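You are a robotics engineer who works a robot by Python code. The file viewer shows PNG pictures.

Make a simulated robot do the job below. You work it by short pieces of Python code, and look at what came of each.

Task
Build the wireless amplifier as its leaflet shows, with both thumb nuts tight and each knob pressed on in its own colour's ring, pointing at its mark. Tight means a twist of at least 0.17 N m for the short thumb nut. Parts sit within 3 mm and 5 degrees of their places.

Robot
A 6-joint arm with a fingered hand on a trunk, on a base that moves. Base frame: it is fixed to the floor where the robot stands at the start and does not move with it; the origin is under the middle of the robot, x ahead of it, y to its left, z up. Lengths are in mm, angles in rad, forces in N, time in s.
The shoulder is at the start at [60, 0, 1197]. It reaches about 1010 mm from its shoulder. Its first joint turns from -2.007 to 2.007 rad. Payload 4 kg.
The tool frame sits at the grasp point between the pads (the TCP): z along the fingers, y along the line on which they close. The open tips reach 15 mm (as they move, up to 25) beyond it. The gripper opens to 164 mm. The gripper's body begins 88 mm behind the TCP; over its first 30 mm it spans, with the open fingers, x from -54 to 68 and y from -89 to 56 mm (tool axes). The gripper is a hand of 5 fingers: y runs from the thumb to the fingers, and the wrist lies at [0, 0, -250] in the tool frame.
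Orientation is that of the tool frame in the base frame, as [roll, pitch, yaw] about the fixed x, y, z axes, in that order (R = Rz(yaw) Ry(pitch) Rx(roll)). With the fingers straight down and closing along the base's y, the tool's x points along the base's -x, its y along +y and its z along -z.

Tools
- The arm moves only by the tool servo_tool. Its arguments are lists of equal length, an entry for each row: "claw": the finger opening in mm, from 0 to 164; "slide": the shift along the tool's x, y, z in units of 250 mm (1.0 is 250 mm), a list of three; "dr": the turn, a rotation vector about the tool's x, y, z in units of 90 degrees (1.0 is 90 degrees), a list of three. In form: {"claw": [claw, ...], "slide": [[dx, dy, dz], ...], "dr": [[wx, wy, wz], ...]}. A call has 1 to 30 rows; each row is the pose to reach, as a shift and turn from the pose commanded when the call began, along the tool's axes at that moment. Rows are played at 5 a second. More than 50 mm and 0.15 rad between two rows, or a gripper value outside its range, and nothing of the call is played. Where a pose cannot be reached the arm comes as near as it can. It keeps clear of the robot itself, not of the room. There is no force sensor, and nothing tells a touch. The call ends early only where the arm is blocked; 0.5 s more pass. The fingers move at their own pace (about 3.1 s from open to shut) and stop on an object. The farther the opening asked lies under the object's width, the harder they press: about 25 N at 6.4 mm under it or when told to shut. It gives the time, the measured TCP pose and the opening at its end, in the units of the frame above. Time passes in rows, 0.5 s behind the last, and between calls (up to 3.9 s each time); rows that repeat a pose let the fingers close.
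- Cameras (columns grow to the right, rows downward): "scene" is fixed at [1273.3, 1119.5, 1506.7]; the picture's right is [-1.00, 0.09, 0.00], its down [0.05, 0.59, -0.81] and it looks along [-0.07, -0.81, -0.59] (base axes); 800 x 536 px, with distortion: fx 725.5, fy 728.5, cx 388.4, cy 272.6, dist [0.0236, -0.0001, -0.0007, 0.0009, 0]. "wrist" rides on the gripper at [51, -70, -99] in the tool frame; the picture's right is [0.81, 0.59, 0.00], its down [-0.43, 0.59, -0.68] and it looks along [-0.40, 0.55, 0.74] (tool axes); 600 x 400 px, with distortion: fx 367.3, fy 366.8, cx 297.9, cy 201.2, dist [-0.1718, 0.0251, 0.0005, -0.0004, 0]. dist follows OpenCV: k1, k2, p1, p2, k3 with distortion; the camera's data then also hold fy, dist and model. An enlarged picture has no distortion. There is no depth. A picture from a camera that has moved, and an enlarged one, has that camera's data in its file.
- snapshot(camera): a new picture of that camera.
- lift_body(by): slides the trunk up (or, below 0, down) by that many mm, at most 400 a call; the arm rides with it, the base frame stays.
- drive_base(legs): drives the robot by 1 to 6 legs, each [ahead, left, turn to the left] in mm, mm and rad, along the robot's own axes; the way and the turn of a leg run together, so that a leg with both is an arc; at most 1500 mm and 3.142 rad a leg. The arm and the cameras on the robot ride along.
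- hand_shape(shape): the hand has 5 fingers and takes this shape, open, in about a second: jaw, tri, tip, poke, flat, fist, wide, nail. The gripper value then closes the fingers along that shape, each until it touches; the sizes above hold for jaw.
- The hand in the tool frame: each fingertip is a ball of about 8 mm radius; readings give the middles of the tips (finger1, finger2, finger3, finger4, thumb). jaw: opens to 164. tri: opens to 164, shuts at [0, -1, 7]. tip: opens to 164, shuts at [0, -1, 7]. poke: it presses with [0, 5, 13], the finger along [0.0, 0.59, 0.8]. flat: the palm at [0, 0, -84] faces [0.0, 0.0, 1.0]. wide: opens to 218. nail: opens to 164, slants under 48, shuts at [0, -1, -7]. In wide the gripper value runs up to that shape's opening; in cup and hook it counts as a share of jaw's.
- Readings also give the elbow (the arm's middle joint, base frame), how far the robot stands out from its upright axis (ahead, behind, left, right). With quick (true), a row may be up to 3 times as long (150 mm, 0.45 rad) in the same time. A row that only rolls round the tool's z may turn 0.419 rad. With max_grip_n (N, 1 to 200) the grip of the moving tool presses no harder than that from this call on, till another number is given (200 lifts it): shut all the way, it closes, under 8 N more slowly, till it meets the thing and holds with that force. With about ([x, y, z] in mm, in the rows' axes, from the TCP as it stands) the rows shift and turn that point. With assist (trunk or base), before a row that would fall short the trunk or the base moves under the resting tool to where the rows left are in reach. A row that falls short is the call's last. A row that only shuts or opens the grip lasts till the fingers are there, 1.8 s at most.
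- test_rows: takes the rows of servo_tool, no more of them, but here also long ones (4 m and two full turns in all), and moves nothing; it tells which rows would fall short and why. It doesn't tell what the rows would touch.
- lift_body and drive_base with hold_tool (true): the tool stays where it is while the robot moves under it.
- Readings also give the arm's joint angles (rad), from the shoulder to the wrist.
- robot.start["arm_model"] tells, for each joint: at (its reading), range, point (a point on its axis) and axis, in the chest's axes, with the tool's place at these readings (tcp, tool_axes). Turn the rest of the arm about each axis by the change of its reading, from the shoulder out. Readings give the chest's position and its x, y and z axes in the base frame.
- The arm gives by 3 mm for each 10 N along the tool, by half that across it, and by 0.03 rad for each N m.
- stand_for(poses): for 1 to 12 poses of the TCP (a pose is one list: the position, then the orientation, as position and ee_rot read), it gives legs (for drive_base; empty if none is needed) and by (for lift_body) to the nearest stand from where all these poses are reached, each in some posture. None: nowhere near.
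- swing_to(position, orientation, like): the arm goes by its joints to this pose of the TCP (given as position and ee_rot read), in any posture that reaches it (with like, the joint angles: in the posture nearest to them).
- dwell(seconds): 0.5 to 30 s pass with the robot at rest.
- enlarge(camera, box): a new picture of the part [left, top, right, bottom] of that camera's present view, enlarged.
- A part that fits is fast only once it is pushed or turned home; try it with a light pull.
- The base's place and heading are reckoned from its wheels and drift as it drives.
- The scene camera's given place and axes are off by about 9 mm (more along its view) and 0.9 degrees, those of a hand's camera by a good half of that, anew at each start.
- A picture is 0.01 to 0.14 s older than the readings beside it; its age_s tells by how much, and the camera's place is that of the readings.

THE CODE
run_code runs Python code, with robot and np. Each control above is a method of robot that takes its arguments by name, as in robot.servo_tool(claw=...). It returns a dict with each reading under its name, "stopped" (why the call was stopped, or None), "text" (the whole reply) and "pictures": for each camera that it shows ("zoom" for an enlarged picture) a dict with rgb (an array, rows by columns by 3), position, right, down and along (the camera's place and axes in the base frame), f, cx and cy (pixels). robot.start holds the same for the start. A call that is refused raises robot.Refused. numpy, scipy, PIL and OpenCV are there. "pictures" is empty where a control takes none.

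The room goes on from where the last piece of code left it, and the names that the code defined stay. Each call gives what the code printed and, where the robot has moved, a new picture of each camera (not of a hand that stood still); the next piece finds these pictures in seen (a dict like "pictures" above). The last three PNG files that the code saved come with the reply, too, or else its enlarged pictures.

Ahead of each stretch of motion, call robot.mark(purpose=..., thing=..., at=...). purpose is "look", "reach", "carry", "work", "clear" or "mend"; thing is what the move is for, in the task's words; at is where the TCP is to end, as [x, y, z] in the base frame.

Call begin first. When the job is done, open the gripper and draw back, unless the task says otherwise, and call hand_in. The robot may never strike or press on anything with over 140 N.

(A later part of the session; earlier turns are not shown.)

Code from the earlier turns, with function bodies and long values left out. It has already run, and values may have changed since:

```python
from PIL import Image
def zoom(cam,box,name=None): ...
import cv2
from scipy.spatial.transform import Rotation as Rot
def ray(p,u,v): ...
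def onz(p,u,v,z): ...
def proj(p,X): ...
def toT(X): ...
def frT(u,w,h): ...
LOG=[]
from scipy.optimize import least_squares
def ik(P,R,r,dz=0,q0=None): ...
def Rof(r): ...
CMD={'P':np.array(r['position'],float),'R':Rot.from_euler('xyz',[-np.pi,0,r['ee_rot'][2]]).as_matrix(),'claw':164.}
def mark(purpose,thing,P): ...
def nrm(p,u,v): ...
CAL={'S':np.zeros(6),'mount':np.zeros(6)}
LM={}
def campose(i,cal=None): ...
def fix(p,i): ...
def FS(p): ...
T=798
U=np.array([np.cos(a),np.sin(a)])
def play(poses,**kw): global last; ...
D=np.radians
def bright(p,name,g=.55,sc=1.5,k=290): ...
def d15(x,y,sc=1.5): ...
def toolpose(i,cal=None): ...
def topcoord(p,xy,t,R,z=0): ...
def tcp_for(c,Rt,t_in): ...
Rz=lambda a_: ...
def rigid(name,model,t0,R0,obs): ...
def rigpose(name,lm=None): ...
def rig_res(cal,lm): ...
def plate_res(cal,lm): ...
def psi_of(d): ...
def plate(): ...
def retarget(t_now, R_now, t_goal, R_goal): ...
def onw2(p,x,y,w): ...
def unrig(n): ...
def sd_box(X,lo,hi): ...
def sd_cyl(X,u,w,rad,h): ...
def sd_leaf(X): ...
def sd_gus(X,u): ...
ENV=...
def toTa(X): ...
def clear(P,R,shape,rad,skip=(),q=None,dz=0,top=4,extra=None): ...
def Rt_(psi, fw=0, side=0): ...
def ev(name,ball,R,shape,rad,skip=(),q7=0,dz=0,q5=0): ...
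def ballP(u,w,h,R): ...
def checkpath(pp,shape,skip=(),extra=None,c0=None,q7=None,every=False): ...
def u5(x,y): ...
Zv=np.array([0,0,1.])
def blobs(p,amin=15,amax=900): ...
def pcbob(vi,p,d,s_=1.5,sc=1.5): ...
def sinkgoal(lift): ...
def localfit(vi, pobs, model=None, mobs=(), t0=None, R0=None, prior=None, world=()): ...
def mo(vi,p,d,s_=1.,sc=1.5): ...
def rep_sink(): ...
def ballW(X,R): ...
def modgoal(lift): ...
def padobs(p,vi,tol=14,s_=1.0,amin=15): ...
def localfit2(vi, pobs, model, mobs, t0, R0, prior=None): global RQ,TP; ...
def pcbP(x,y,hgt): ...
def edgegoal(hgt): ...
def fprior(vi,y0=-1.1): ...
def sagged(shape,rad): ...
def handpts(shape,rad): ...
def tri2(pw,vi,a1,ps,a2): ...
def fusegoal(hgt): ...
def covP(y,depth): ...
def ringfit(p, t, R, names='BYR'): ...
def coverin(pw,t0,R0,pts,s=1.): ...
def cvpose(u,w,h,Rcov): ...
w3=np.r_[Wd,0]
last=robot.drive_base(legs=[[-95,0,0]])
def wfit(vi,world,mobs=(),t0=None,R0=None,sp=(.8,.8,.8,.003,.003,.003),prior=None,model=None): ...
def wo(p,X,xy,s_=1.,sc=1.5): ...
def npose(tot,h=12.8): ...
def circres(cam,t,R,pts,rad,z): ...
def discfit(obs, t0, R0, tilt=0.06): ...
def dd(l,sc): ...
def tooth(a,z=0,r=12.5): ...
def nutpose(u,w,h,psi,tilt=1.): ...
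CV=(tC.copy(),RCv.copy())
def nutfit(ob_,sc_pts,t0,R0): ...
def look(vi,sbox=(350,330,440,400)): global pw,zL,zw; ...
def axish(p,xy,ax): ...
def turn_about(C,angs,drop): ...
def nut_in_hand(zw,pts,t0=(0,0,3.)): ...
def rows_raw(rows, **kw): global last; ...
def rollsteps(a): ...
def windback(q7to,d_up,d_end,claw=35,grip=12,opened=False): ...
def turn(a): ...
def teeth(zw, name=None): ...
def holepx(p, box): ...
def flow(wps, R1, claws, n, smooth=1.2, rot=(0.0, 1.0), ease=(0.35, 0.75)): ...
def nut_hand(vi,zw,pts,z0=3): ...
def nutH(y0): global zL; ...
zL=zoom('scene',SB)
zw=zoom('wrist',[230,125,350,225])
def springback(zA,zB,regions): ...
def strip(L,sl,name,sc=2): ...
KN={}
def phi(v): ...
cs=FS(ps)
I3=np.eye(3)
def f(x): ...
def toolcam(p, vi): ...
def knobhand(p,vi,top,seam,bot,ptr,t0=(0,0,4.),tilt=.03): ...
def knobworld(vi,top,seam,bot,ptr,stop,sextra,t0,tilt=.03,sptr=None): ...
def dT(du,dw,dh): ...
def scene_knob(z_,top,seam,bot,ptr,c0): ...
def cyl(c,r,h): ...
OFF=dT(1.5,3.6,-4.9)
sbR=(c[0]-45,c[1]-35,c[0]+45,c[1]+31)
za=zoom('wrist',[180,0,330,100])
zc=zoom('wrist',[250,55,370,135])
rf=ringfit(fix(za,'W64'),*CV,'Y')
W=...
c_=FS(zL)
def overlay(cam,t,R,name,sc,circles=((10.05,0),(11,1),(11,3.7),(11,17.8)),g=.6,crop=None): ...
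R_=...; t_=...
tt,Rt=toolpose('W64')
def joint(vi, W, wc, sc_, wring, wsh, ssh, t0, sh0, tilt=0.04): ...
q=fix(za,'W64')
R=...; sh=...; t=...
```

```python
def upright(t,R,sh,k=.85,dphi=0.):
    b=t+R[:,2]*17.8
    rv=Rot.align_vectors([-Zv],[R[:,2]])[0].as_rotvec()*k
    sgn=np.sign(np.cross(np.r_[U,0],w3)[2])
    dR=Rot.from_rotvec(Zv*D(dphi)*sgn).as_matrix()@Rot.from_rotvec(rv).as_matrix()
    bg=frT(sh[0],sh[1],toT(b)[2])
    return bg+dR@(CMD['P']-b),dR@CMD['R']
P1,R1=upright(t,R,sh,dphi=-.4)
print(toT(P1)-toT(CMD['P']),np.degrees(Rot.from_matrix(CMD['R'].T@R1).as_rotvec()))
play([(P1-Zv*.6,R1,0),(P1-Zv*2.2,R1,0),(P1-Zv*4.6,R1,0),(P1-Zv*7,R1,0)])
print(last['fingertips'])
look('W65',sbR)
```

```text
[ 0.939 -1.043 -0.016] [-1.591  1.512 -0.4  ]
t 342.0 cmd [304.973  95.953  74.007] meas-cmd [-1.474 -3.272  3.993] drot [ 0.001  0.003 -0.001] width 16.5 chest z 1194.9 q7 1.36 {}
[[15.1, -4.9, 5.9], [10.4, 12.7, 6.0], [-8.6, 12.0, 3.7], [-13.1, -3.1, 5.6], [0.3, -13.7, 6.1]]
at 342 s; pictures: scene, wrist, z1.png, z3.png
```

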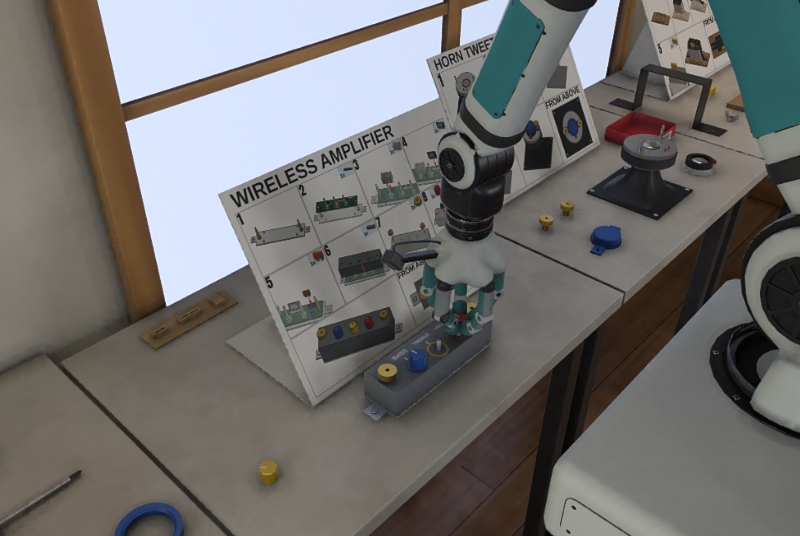

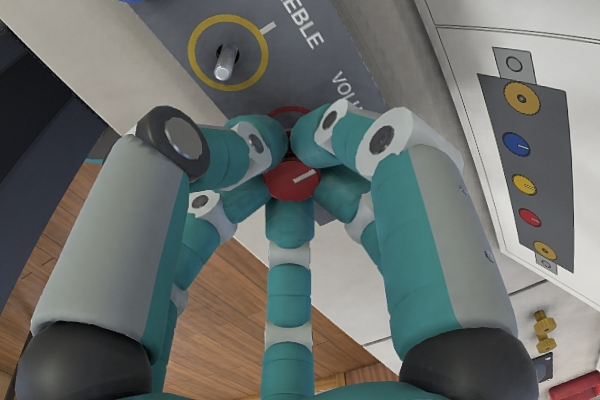

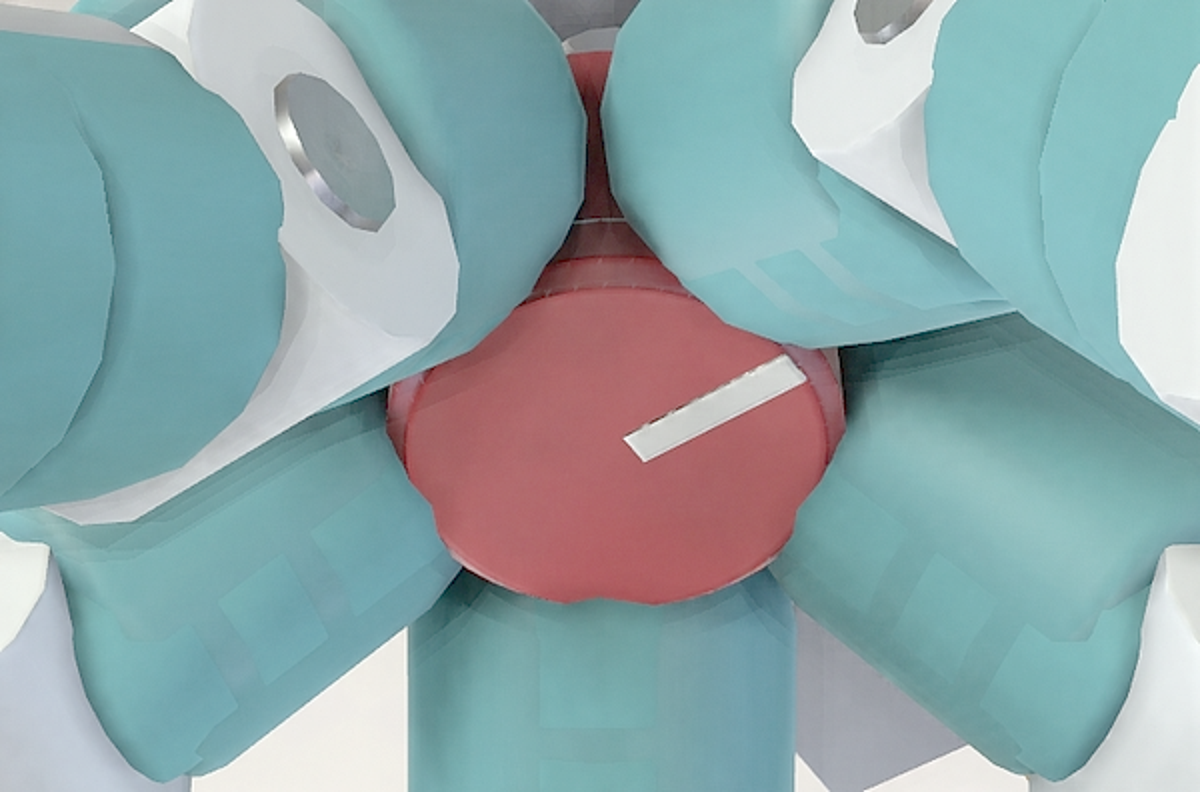

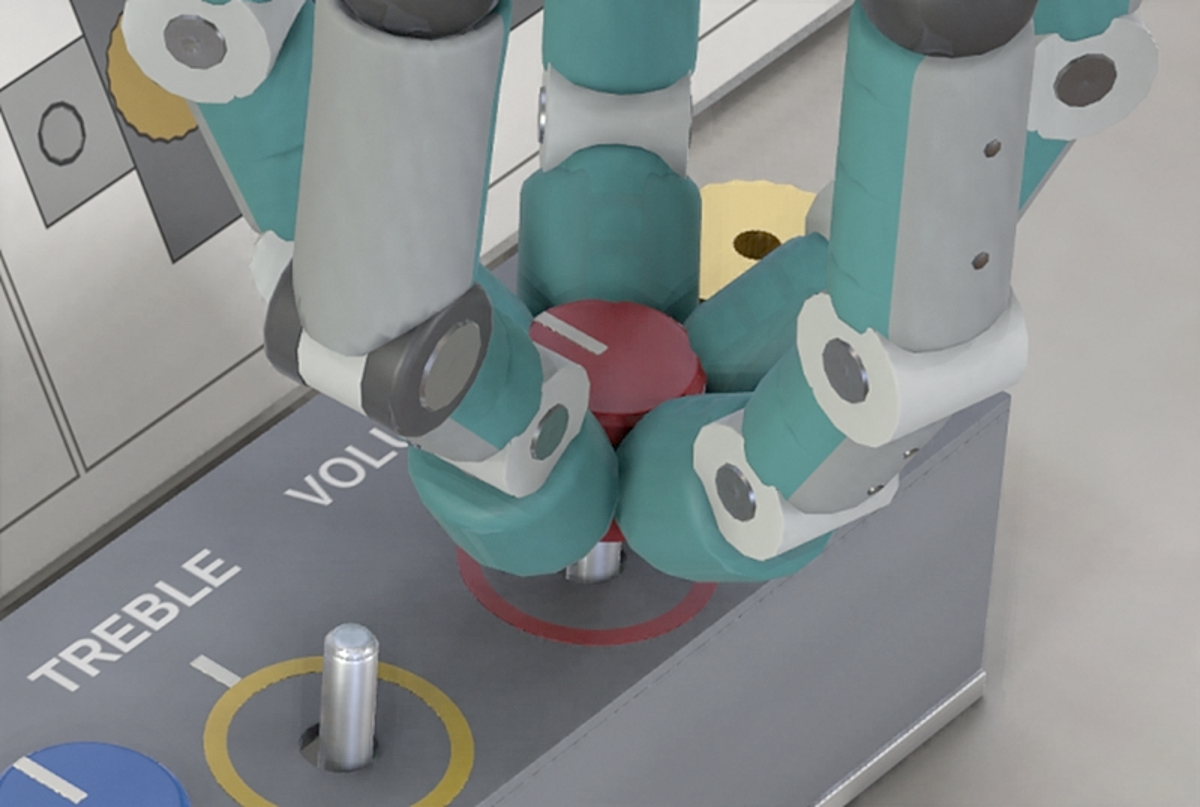

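```python
print(axish(zL,(611,356),(302.5,94.7)))
mark('work','red knob',frT(302.8,93.5,68))
d=dT(-.1,-.15,0)
rows_raw([(0,d+Zv*-z,0) for z in(3,6,9,11.5,13.7,15.7)])
look('W66',sbR)
```

```text
(np.float64(76.46), array([-2.3, -0.2]))
t 343.7 stopped None meas-cmd [-1.3 -3.9  9.2] drot [ 0.001  0.003 -0.001] w 17.2 q7 1.356 r [15.9 16.4 14.8 14.3 13.7] z [5.9 6.  3.7 3.7 6.1] ang [ 0. -3. -0. -3.  1.]
at 344 s; pictures: scene, wrist, z1.png, z3.png
```

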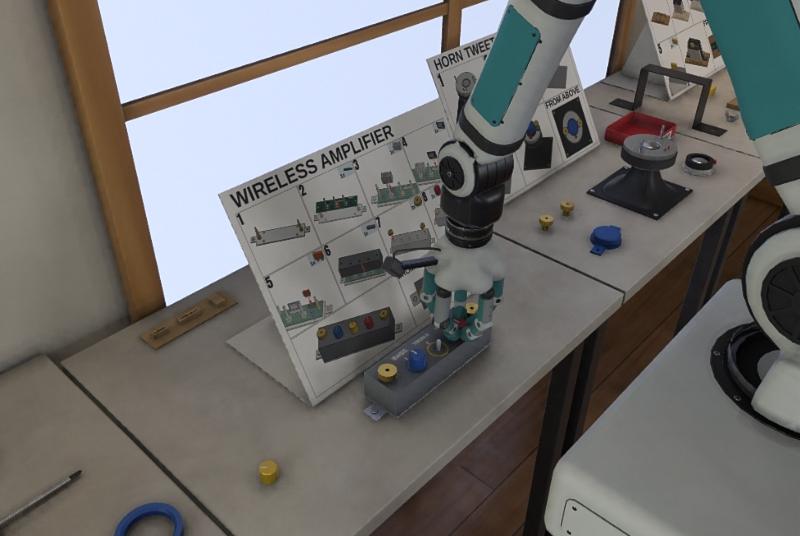

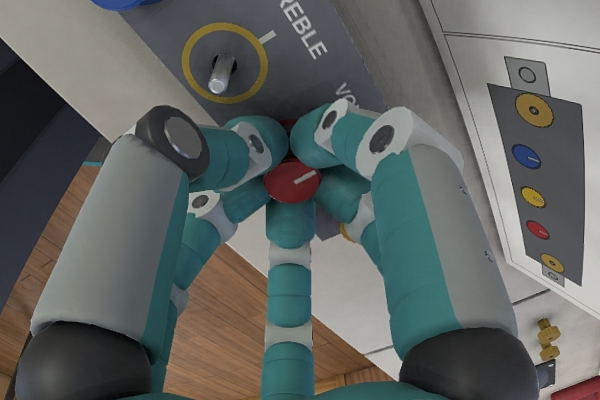

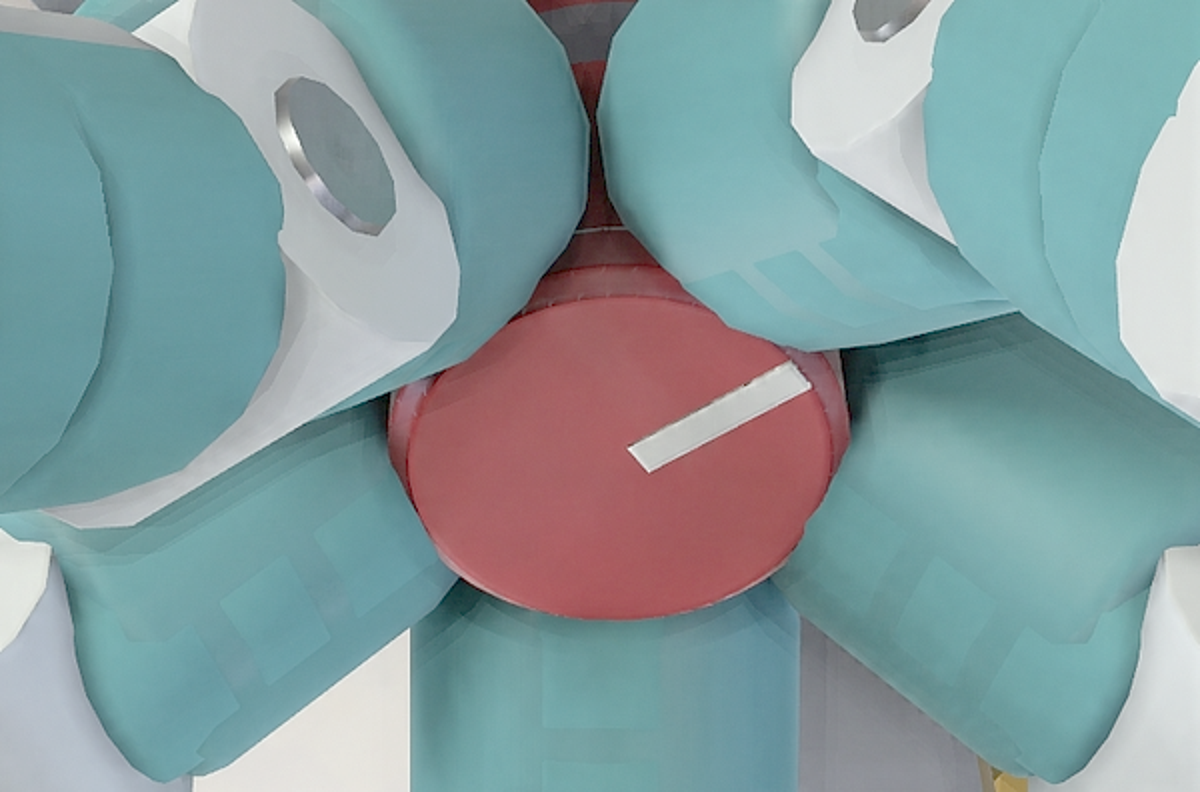

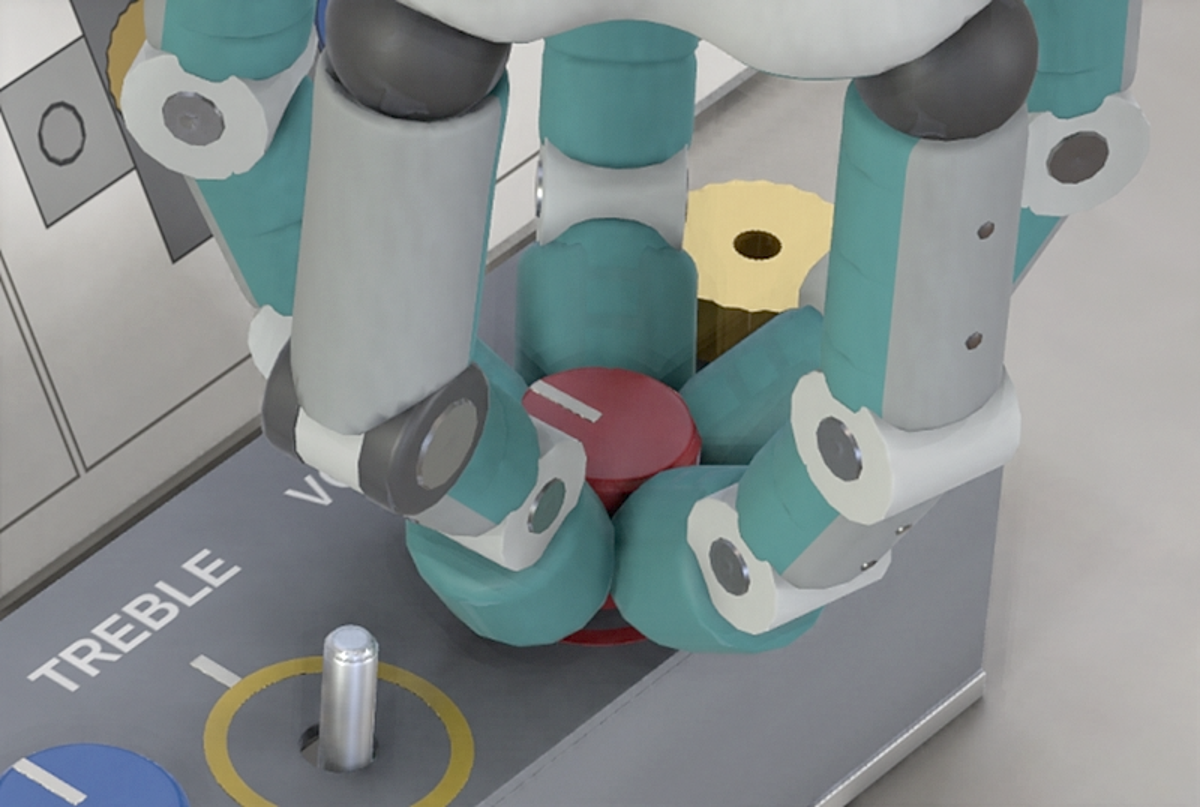

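```python
hh=axish(zL,(606,423),(302.5,94.7));print(hh)
if hh[0]<67.2:
    rows_raw([(0,Zv*3,0),(0,Zv*5.8,0),(0,Zv*8,0)])
    look('W67',sbR)
```

```text
(np.float64(66.76), array([-2.4, -0.2]))
t 344.8 stopped None meas-cmd [-1.5 -4.   3.5] drot [ 0.001  0.001 -0.001] w 17.2 q7 1.361 r [15.9 16.4 14.8 14.3 13.7] z [5.9 6.  3.7 3.7 6.1] ang [ 0. -3. -0. -3.  1.]
at 345 s; pictures: scene, wrist, z1.png, z3.png
```

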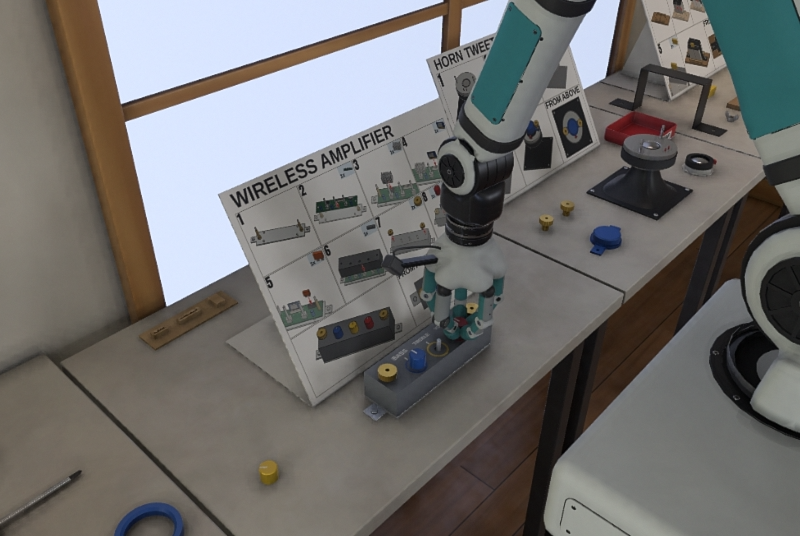

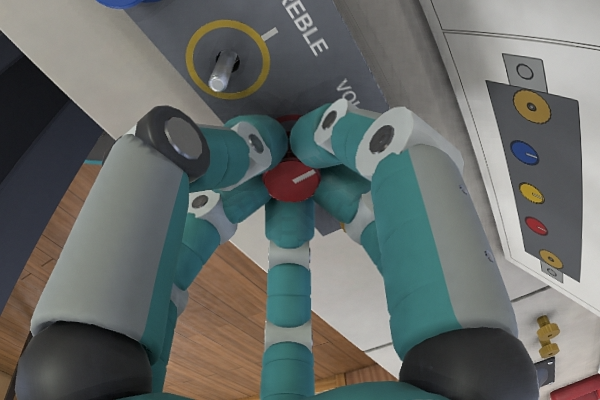

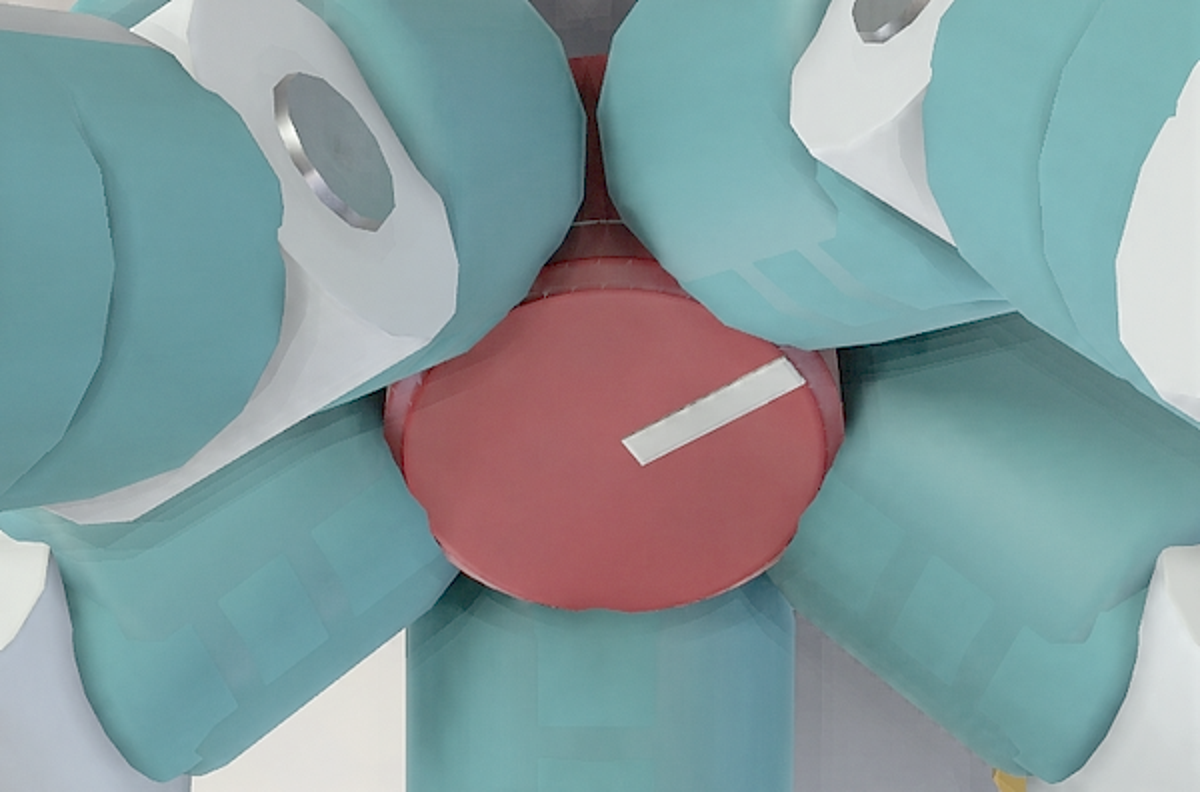

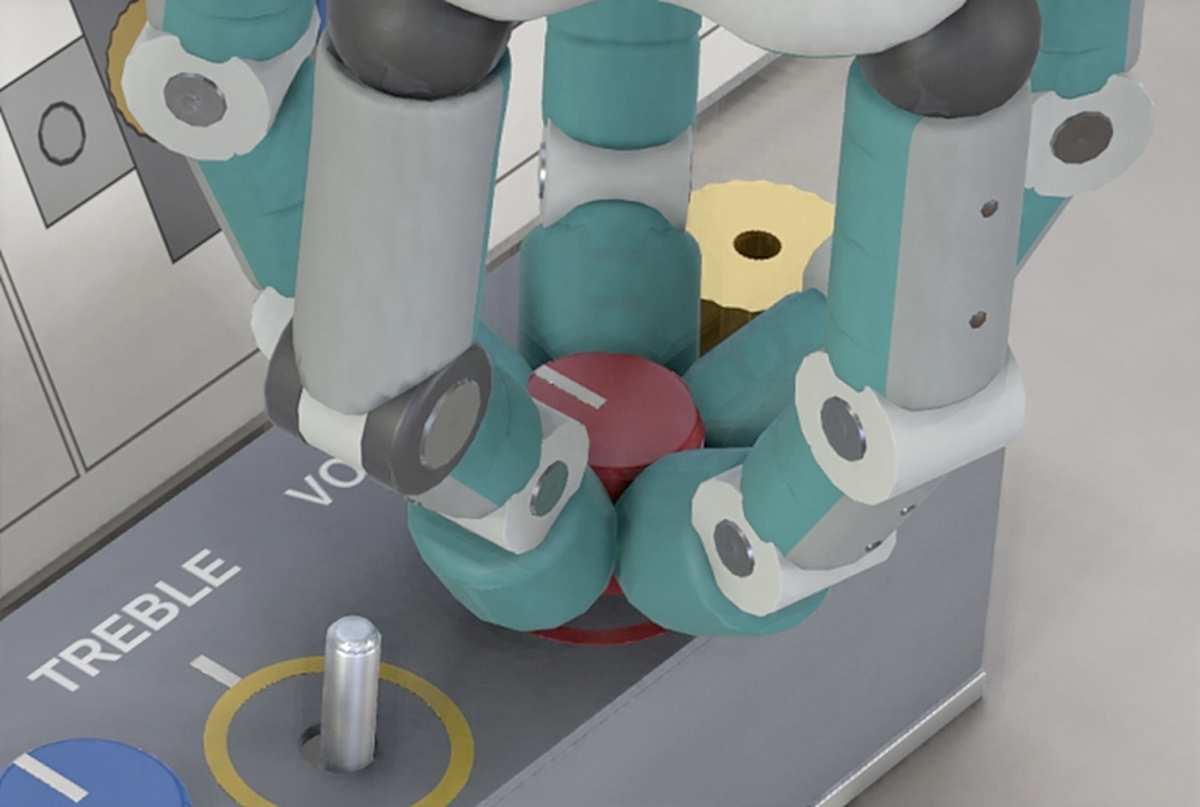

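```python
print('red',axish(zL,(610,408),(302.5,94.7)),'shY',axish(zL,(353,627),(346.6,94.0)))
for l in LOG:
    if 'cmdP' in l and 15<l['t']<135: print(l['t'],toT(l['cmdP']).round(1),(toT(l['position'])-toT(l['cmdP'])).round(1),l['width'])
```

```text
red (np.float64(68.98), array([-5.2, -0.4])) shY (np.float64(64.29), array([-0.2, -0. ]))
15.7 [124. 421. 125.] [-2.  -2.   2.8] 82.7
17.6 [128.5 427.   21. ] [-3.2 -2.8  2. ] 78.4
20.0 [130.5 431.2  14.8] [-2.1 -2.3  2.3] 46.9
25.0 [130.5 420.   75. ] [-2.9 -3.4  2.3] 99.5
26.0 [133.6 414.5  72.3] [-2.2 -3.6  2.1] 109.0
30.8 [133.6 414.5  56.3] [-1.7 -2.8  2.1] 25.7
33.3 [133.6 414.5  81.3] [-2.2 -2.8  1.8] 0.0
39.8 [348.7  95.8 186.3] [-2.  -3.3  2.9] 0.0
42.3 [348.4  93.2 104.2] [-2.5 -3.1  3. ] 0.0
44.6 [347.8  94.8  76. ] [-1.8 -3.7  2.4] 0.0
46.3 [347.8  94.8  52.7] [-2.6 -4.7  3.2] 0.0
49.3 [365. 110. 110.] [-1.9 -3.6  1.4] 43.1
55.1 [471.2 448.5  59.2] [-4.  -4.2  1.2] 41.8
57.8 [472.2 450.3  33.5] [-3.2 -4.8  0.8] 21.5
59.1 [472.2 450.3  59.5] [-2.7 -2.2  1.8] 20.7
65.6 [392.7 121.6  46.7] [-2.4 -5.2  2.8] 20.7
66.4 [392.2 118.8  39.6] [-1.7 -4.2  2. ] 20.7
68.5 [392.4 118.2  31.1] [-1.7 -5.3  7.7] 21.7
69.6 [391.7 119.4  33.9] [-2.3 -4.9  4.3] 21.3
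71.1 [391.7 119.4  35.7] [-2.4 -2.8  3.9] 32.4
75.1 [393.5 122.3  44.3] [-1.5 -3.8  8.6] 3.8
78.5 [393.5 120.8  39.8] [-2.3 -5.5  4. ] 20.1
79.1 [393.5 120.8  42.8] [-2.1 -5.   2.5] 19.6
81.2 [393.5 123.3  63.8] [-3.  -3.7  3. ] 33.4
85.8 [524.4 446.2  58.5] [-2.5 -3.2  3.2] 24.4
88.3 [523.2 444.5  30.8] [-1.4 -3.7  2.4] 1.2
89.8 [523.2 444.5  52.8] [-2.9 -2.7  2.6] 1.9
95.9 [327.8 124.9  53.5] [-2.2 -4.6  3.2] 0.6
96.9 [328.9 124.9  44.2] [-2.1 -4.4  2.1] 0.6
98.6 [328.6 123.8  38.9] [-2.3 -4.4  5.3] 1.0
100.5 [328.9 123.8  30.9] [-3.3 -3.7  8.5] 1.8
102.0 [328.9 123.8  35.9] [-3.  -3.5  4. ] 1.8
104.1 [328.9 123.8  78.9] [-2.3 -3.8  2.7] 23.2
109.4 [574.6 446.8  49.8] [-1.6 -2.7  1.1] 23.6
111.6 [572.3 446.4  29.3] [-1.7 -3.5  0.8] 3.9
113.1 [572.3 446.4  57.3] [-3.9 -3.7  2. ] 3.4
117.9 [282.4 125.4  48.6] [-2.8 -4.9  2. ] 3.4
119.3 [282.5 126.1  42.3] [-1.6 -4.   3.5] 3.8
120.8 [282.1 125.4  37.3] [-2.2 -3.8  3.6] 4.1
122.5 [282.1 125.4  27.8] [-2.9 -3.1  7.6] 4.8
125.2 [304.1 111.4 119.8] [-3.1 -2.4  1.1] 50.7
130.0 [644.7 278.4  34.9] [-1.3 -3.   2.1] 147.3
133.0 [641.2 276.8  34.9] [-2.  -2.1  3.2] 114.9
134.5 [641.2 276.8  66.9] [-2.9 -3.7  3. ] 112.8
at 345 s; pictures: none, as the robot has not moved
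```

```python
mark('mend','circuit board, through the red knob',frT(302.8,93.5,68))
rows_raw([(0,Zv*-2.8,0),(0,Zv*-6,0),(0,Zv*-8.8,0)])
look('W68',sbR)
```

```text
t 345.9 stopped None meas-cmd [-2.9 -3.6 10. ] drot [-0.001  0.004 -0.002] w 17.3 q7 1.356 r [15.9 16.4 14.8 14.3 13.7] z [5.9 6.  3.7 3.7 6.1] ang [ 0. -3. -0. -3.  1.]
at 346 s; pictures: scene, wrist, z1.png, z3.png
```

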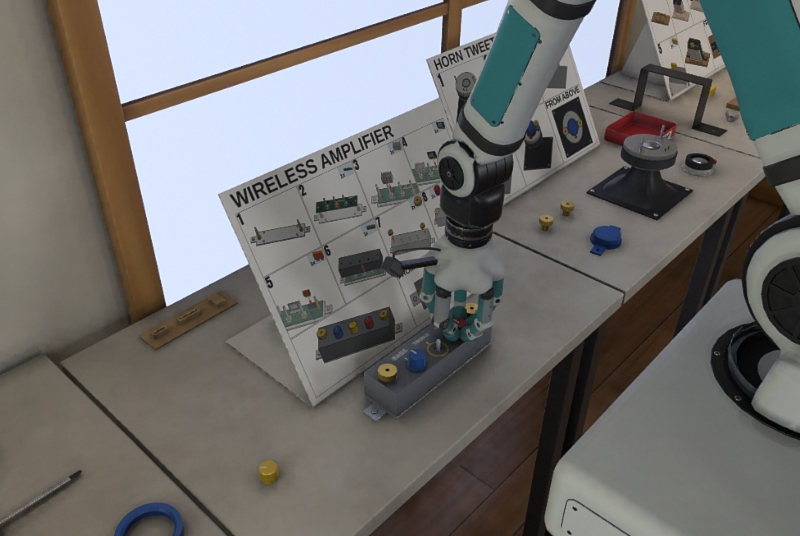

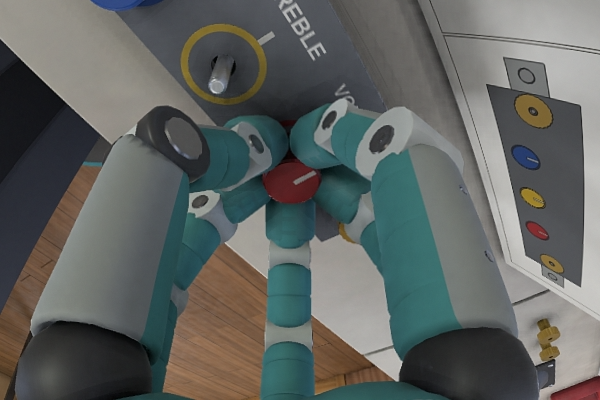

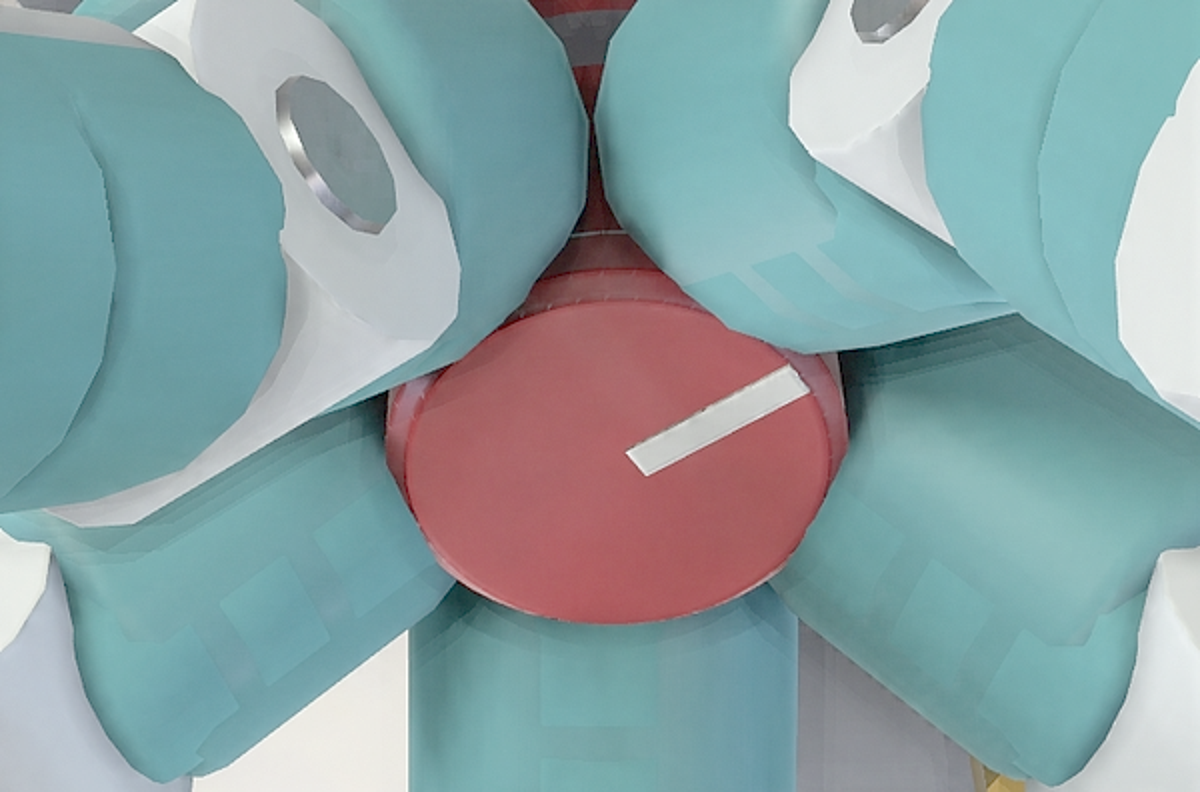

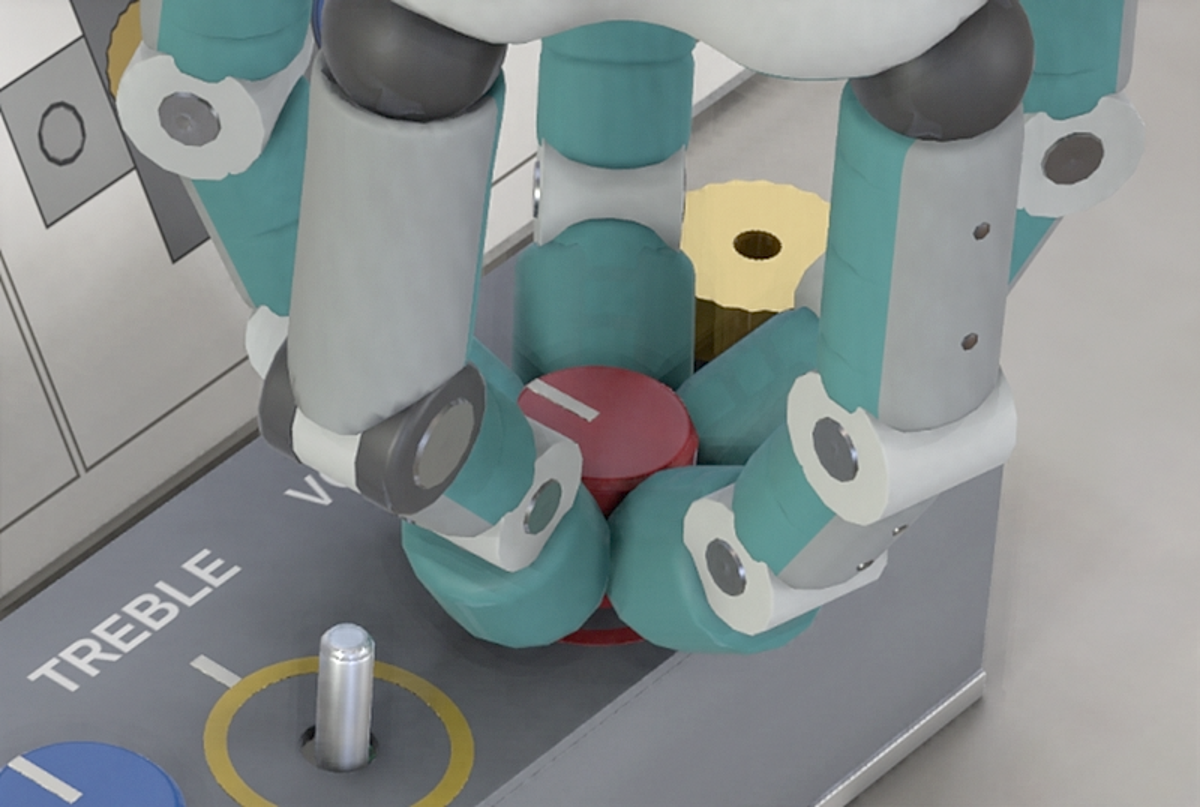

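```python
mark('clear','red knob',frT(302.8,93.5,110))
rows_raw([(0,Zv*3,0),(0,Zv*5.4,0),(30,Zv*5.4,0)])
look('W69',sbR)
```

```text
t 347.7 stopped None meas-cmd [-3.3 -3.9  4.7] drot [ 0.001  0.003 -0.001] w 31.4 q7 1.361 r [22.9 23.5 24.  22.7 23. ] z [7.2 6.3 6.  5.8 5.5] ang [ 2.  1.  1. -1. -2.]
at 348 s; pictures: scene, wrist, z1.png, z3.png
```

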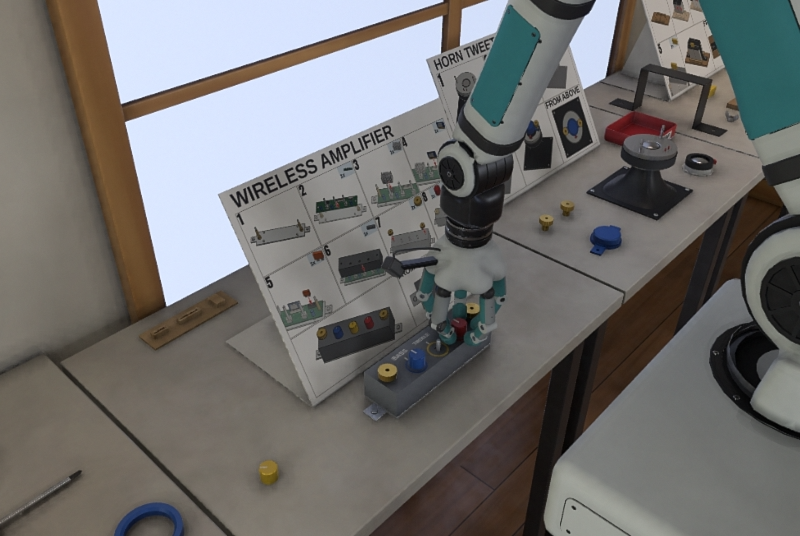

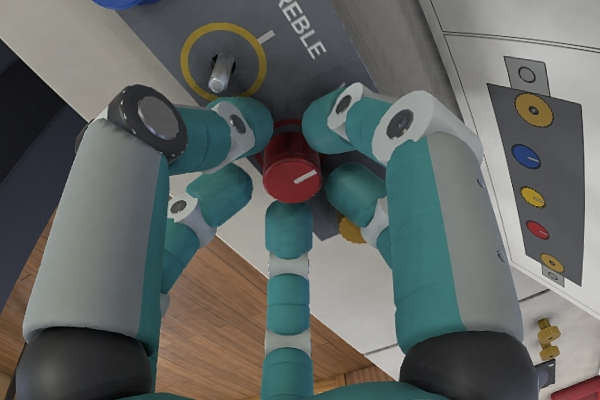

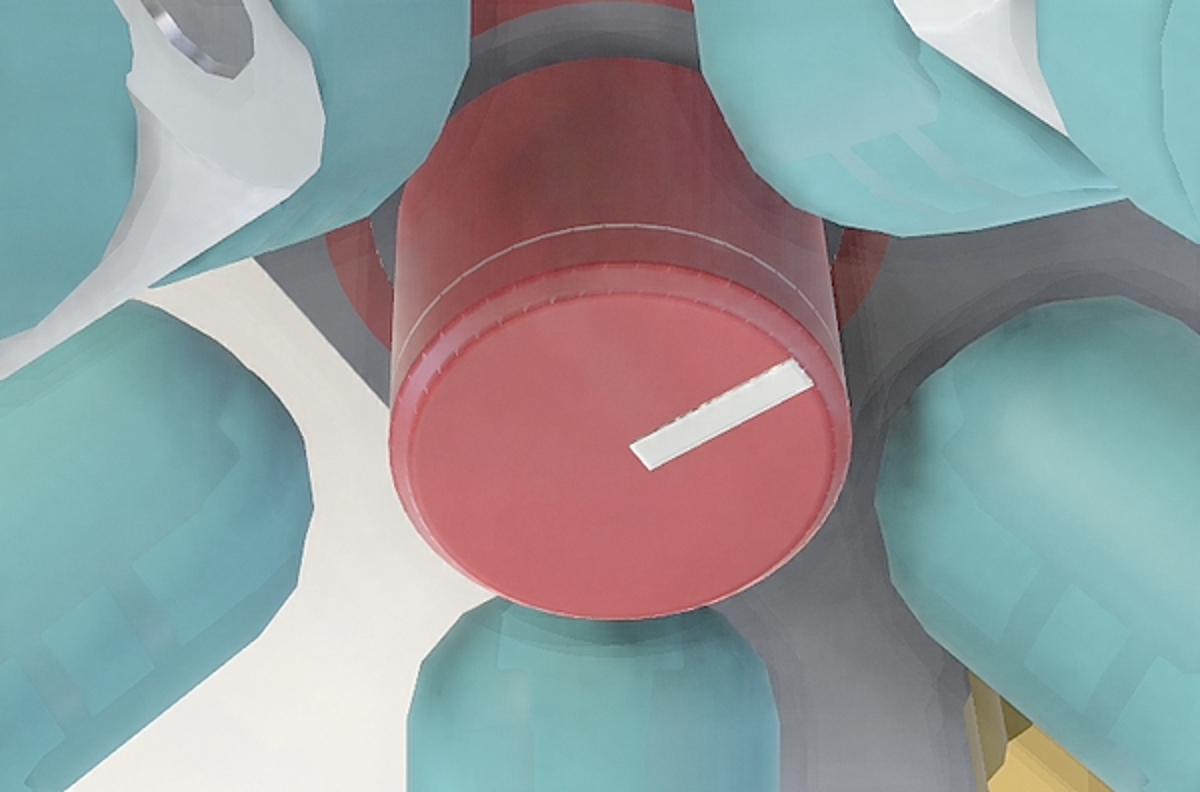

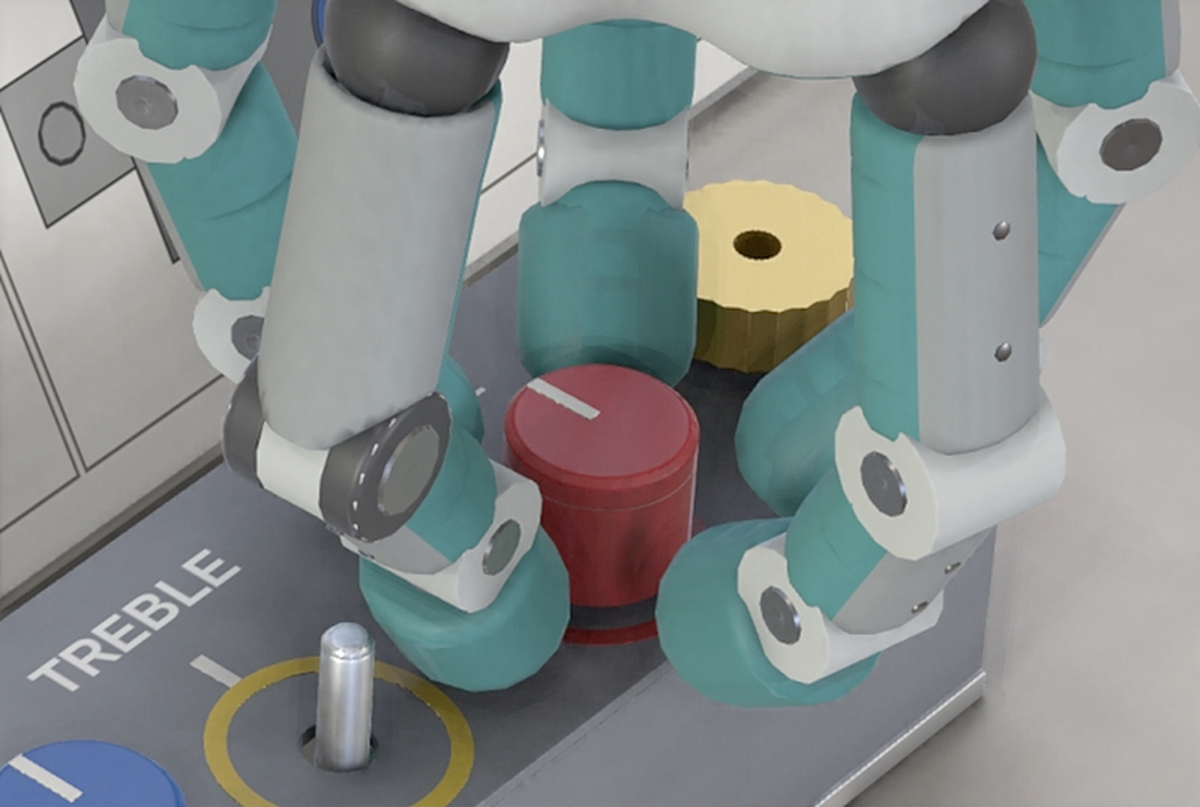

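```python
q=FS(zL);a,b=[onz(q,*d15(*xy),T+66.9) for xy in((594,415),(532,382))];print('red pointer',phi(b-a),'centre',toT(onz(q,*d15(602,421),T+66.9)),'shY',toT(onz(q,*d15(348,635),T+62.9)))
ENV['knobR']=cyl((302.4,95.0),11,66.9)
for psi in(-168,-162,-156):
    R=Rt_(psi);c=toT(LM['shY']);P=ballP(c[0],c[1],60.2,R);qq,e=ik(P-OFF,R,last)
    print('Y',psi,qq.round(2),clear(P-OFF,R,'tri',23,('shY','cover','shB','shR'),qq,0,4))
Ry=Rt_(-162+46.4);u,w=KN['yellow'][0]
P=ballP(u,w,14,Ry);qq,e=ik(P-OFF,Ry,last);print(qq.round(2),clear(P-OFF,Ry,'tri',30,('yellow',),qq,0,4))
P0=CMD['P'].copy();sx=CMD['R']@np.array([1.,0,0])
Ph=P0+Zv*50+dT(8,-10,0)
pp1=flow([P0+sx+Zv*8,P0+sx+Zv*28,Ph],Rt_(-92),[30,30,30],6,smooth=.8,rot=(.35,1.))
checkpath(pp1,'jaw',skip=('shR','postR'),every=True)
print(clear(Ph-OFF,Rt_(-92),'tri',90,(),None,0,4))
```

```text
red pointer 87.99302551109469 centre [302.512  94.936  66.9  ] shY [346.721  94.511  62.9  ]
Y -168 [ 0.1   0.56  0.    2.18 -0.    0.4   2.84] [(10.7, 'knobR', '22'), (14.3, 'nut1', '42'), (21.3, 'knobB', '32'), (23.0, 'postL', '42')]
Y -162 [ 0.1   0.56  0.    2.18 -0.    0.4   2.74] [(7.7, 'knobR', '22'), (16.3, 'nut1', '42'), (23.7, 'knobB', '32'), (25.2, 'postL', '42')]
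Y -156 [ 0.1   0.56  0.    2.18 -0.    0.4   2.64] [(4.8, 'knobR', '22'), (20.7, 'nut1', '42'), (21.5, 'knobB', 'T2'), (23.3, 'leaflet', '12')]
[-0.48  0.81  0.    1.86 -0.    0.47  2.51] [(4.5, 'table', '22'), (64.2, 'leaflet', '20'), (102.2, 'cover', '20'), (105.8, 'nut1', '20')]
max step 13.5 0.036
0 [303.  93.  72.] 30 [ 0.19  0.55  0.    2.2  -0.06  0.37  1.37] 0.0 (2.0, 'knobR', '22')
1 [303.  93.  81.] 30 [ 0.19  0.52  0.    2.2  -0.06  0.39  1.37] 0.0 (4.8, 'knobR', '22')
2 [304.  92.  94.] 30 [ 0.19  0.49  0.    2.2  -0.04  0.43  1.38] 0.0 (14.8, 'knobR', '22')
3 [307.  88. 107.] 30 [ 0.19  0.45  0.    2.22 -0.02  0.46  1.4 ] 0.0 (25.5, 'knobR', '22')
4 [310.  84. 114.] 30 [ 0.19  0.43  0.    2.22 -0.01  0.49  1.42] 0.0 (32.6, 'knobR', '22')
5 [311.  82. 118.] 30 [ 0.19  0.42  0.    2.23 -0.    0.5   1.43] 0.0 (35.9, 'knobR', '22')
rows 6 worst [((2.0, 'knobR', '22'), 0), ((4.8, 'knobR', '22'), 1), ((14.8, 'knobR', '22'), 2)] end q [ 0.19  0.42  0.    2.23 -0.    0.5   1.43]
[(28.5, 'leaflet', '12'), (36.0, 'knobB', 'T2'), (41.0, 'shB', 'T2'), (46.3, 'nut2', '22')]
at 348 s; pictures: none, as the robot has not moved
```

```python
play(pp1)
OFF=dT(1.5,3.3,-4.4)
Pk=ballP(u,w,20.3,Ry)
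mark('reach','yellow knob',ballP(u,w,14.5,Ry)-OFF)
last=robot.hand_shape(shape='tri');LOG.append(last);CMD['claw']=164
print(last['t'],toT(last['position'])-toT(CMD['P']),last['fingertips'])
wps=[ballP(480,80,112,Ry),ballP(u-25,w-14,92,Ry),ballP(u,w,58,Ry),Pk]
pp=flow(wps,Ry,[44,44,44,44],18,smooth=1.1,rot=(0,.7))
pp=[(P,R,44.) for P,R,_ in pp]
checkpath(pp,'tri',skip=('shR','shB','table'),c0=164,every=True)
```

```text
t 349.3 cmd [312.873  85.803 112.907] meas-cmd [-0.212 -3.042  5.293] drot [-0.002  0.003  0.004] width 31.1 chest z 1195.3 q7 1.428 {}
350.2 [-0.143 -3.114  5.293] [[106.0, -34.3, -4.8], [51.9, 71.4, 8.2], [-51.3, 71.4, 8.0], [-107.7, -35.8, -7.1], [-0.3, -88.5, 6.8]]
max step 24.1 0.035
0 [318.  82. 117.] 153 [ 0.18  0.42  0.    2.23 -0.    0.5   1.46] 0.0 (27.7, 'leaflet', '12')
1 [331.  82. 118.] 143 [ 0.14  0.41  0.    2.23 -0.    0.49  1.53] 0.0 (27.0, 'leaflet', '12')
2 [352.  82. 118.] 132 [ 0.09  0.41  0.    2.24 -0.    0.49  1.62] 0.0 (26.7, 'leaflet', '12')
3 [377.  82. 118.] 122 [ 0.03  0.4   0.    2.25 -0.    0.49  1.71] 0.0 (26.5, 'leaflet', '12')
4 [401.  81. 118.] 111 [-0.03  0.4   0.    2.25 -0.    0.49  1.81] 0.0 (26.4, 'leaflet', '12')
5 [425.  81. 118.] 100 [-0.09  0.41  0.    2.24 -0.    0.49  1.9 ] 0.0 (26.5, 'leaflet', '12')
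6 [449.  80. 119.] 90 [-0.15  0.41  0.    2.23 -0.    0.5   2.  ] 0.0 (26.7, 'leaflet', '12')
7 [473.  81. 118.] 79 [-0.21  0.42  0.    2.22 -0.    0.5   2.09] 0.0 (25.6, 'leaflet', '12')
8 [496.  84. 116.] 69 [-0.26  0.44  0.    2.19 -0.    0.51  2.18] 0.0 (21.7, 'leaflet', '12')
9 [519.  90. 112.] 58 [-0.31  0.47  0.    2.15 -0.    0.52  2.26] 0.0 (15.2, 'leaflet', '12')
10 [542.  96. 108.] 47 [-0.35  0.51  0.    2.11 -0.    0.53  2.34] 0.0 (16.8, 'leaflet', '12')
11 [566. 102. 104.] 44 [-0.4   0.54  0.    2.06 -0.    0.54  2.42] 0.0 (30.3, 'leaflet', '12')
12 [587. 108.  98.] 44 [-0.43  0.58  0.    2.01 -0.    0.55  2.47] 0.0 (48.4, 'leaflet', '12')
13 [604. 115.  85.] 44 [-0.46  0.63  0.    1.96 -0.    0.55  2.49] 0.0 (50.9, 'yellow', 'T2')
14 [615. 120.  66.] 44 [-0.47  0.69  0.    1.91 -0.    0.54  2.51] 0.0 (34.0, 'yellow', 'T2')
15 [620. 123.  47.] 44 [-0.48  0.75  0.    1.88 -0.    0.51  2.51] 0.0 (20.1, 'yellow', 'T2')
16 [620. 123.  33.] 44 [-0.48  0.78  0.    1.87 -0.    0.49  2.51] 0.0 (12.3, 'yellow', 'T2')
17 [620. 123.  27.] 44 [-0.48  0.79  0.    1.87 -0.    0.48  2.51] 0.0 (11.0, 'yellow', 'T2')
rows 18 worst [((11.0, 'yellow', 'T2'), 17), ((12.3, 'yellow', 'T2'), 16), ((15.2, 'leaflet', '12'), 9)] end q [-0.48  0.79  0.    1.87 -0.    0.48  2.51]
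at 350 s; pictures: scene, wrist
```

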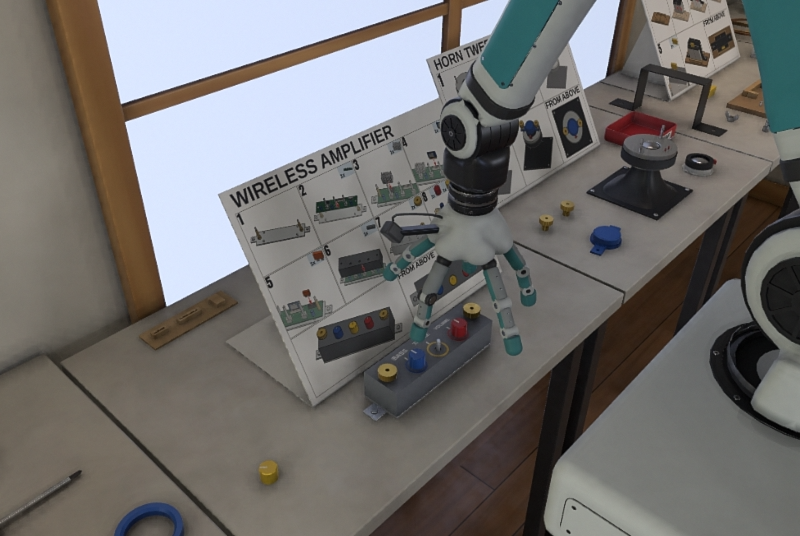

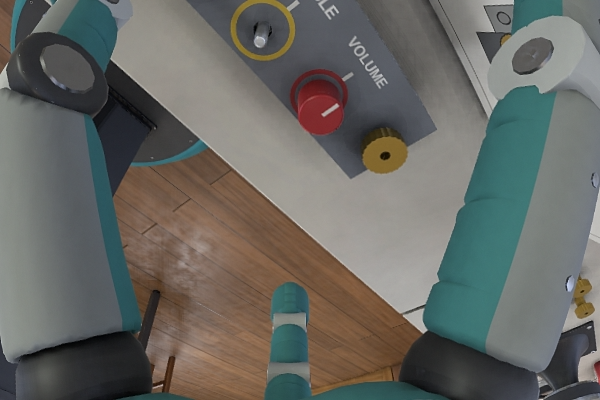

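```python
play(pp,max_grip_n=12)
print(last['fingertips'])
c=proj(cs,frT(u,w,16))[0];sby=(c[0]-55,c[1]-45,c[0]+55,c[1]+30)
look('W70',sby)
c=proj(cs,frT(346,94,55))[0]
zb=zoom('scene',[c[0]-66,c[1]-48,c[0]+66,c[1]+42]);bright(zb,'z2',sc=1.5,g=.7)
```

```text
t 354.4 cmd [621.947 126.396  22.9  ] meas-cmd [-2.    -3.118  3.3  ] drot [ 0.001 -0.001 -0.003] width 43.1 chest z 1193.5 q7 2.508 {}
[[113.2, -37.2, -11.7], [18.2, 24.3, 7.0], [-18.4, 24.3, 6.6], [-112.8, -36.6, -10.9], [-0.1, -29.5, 7.0]]
at 354 s; pictures: scene, wrist, z1.png, z3.png, z2.png
```

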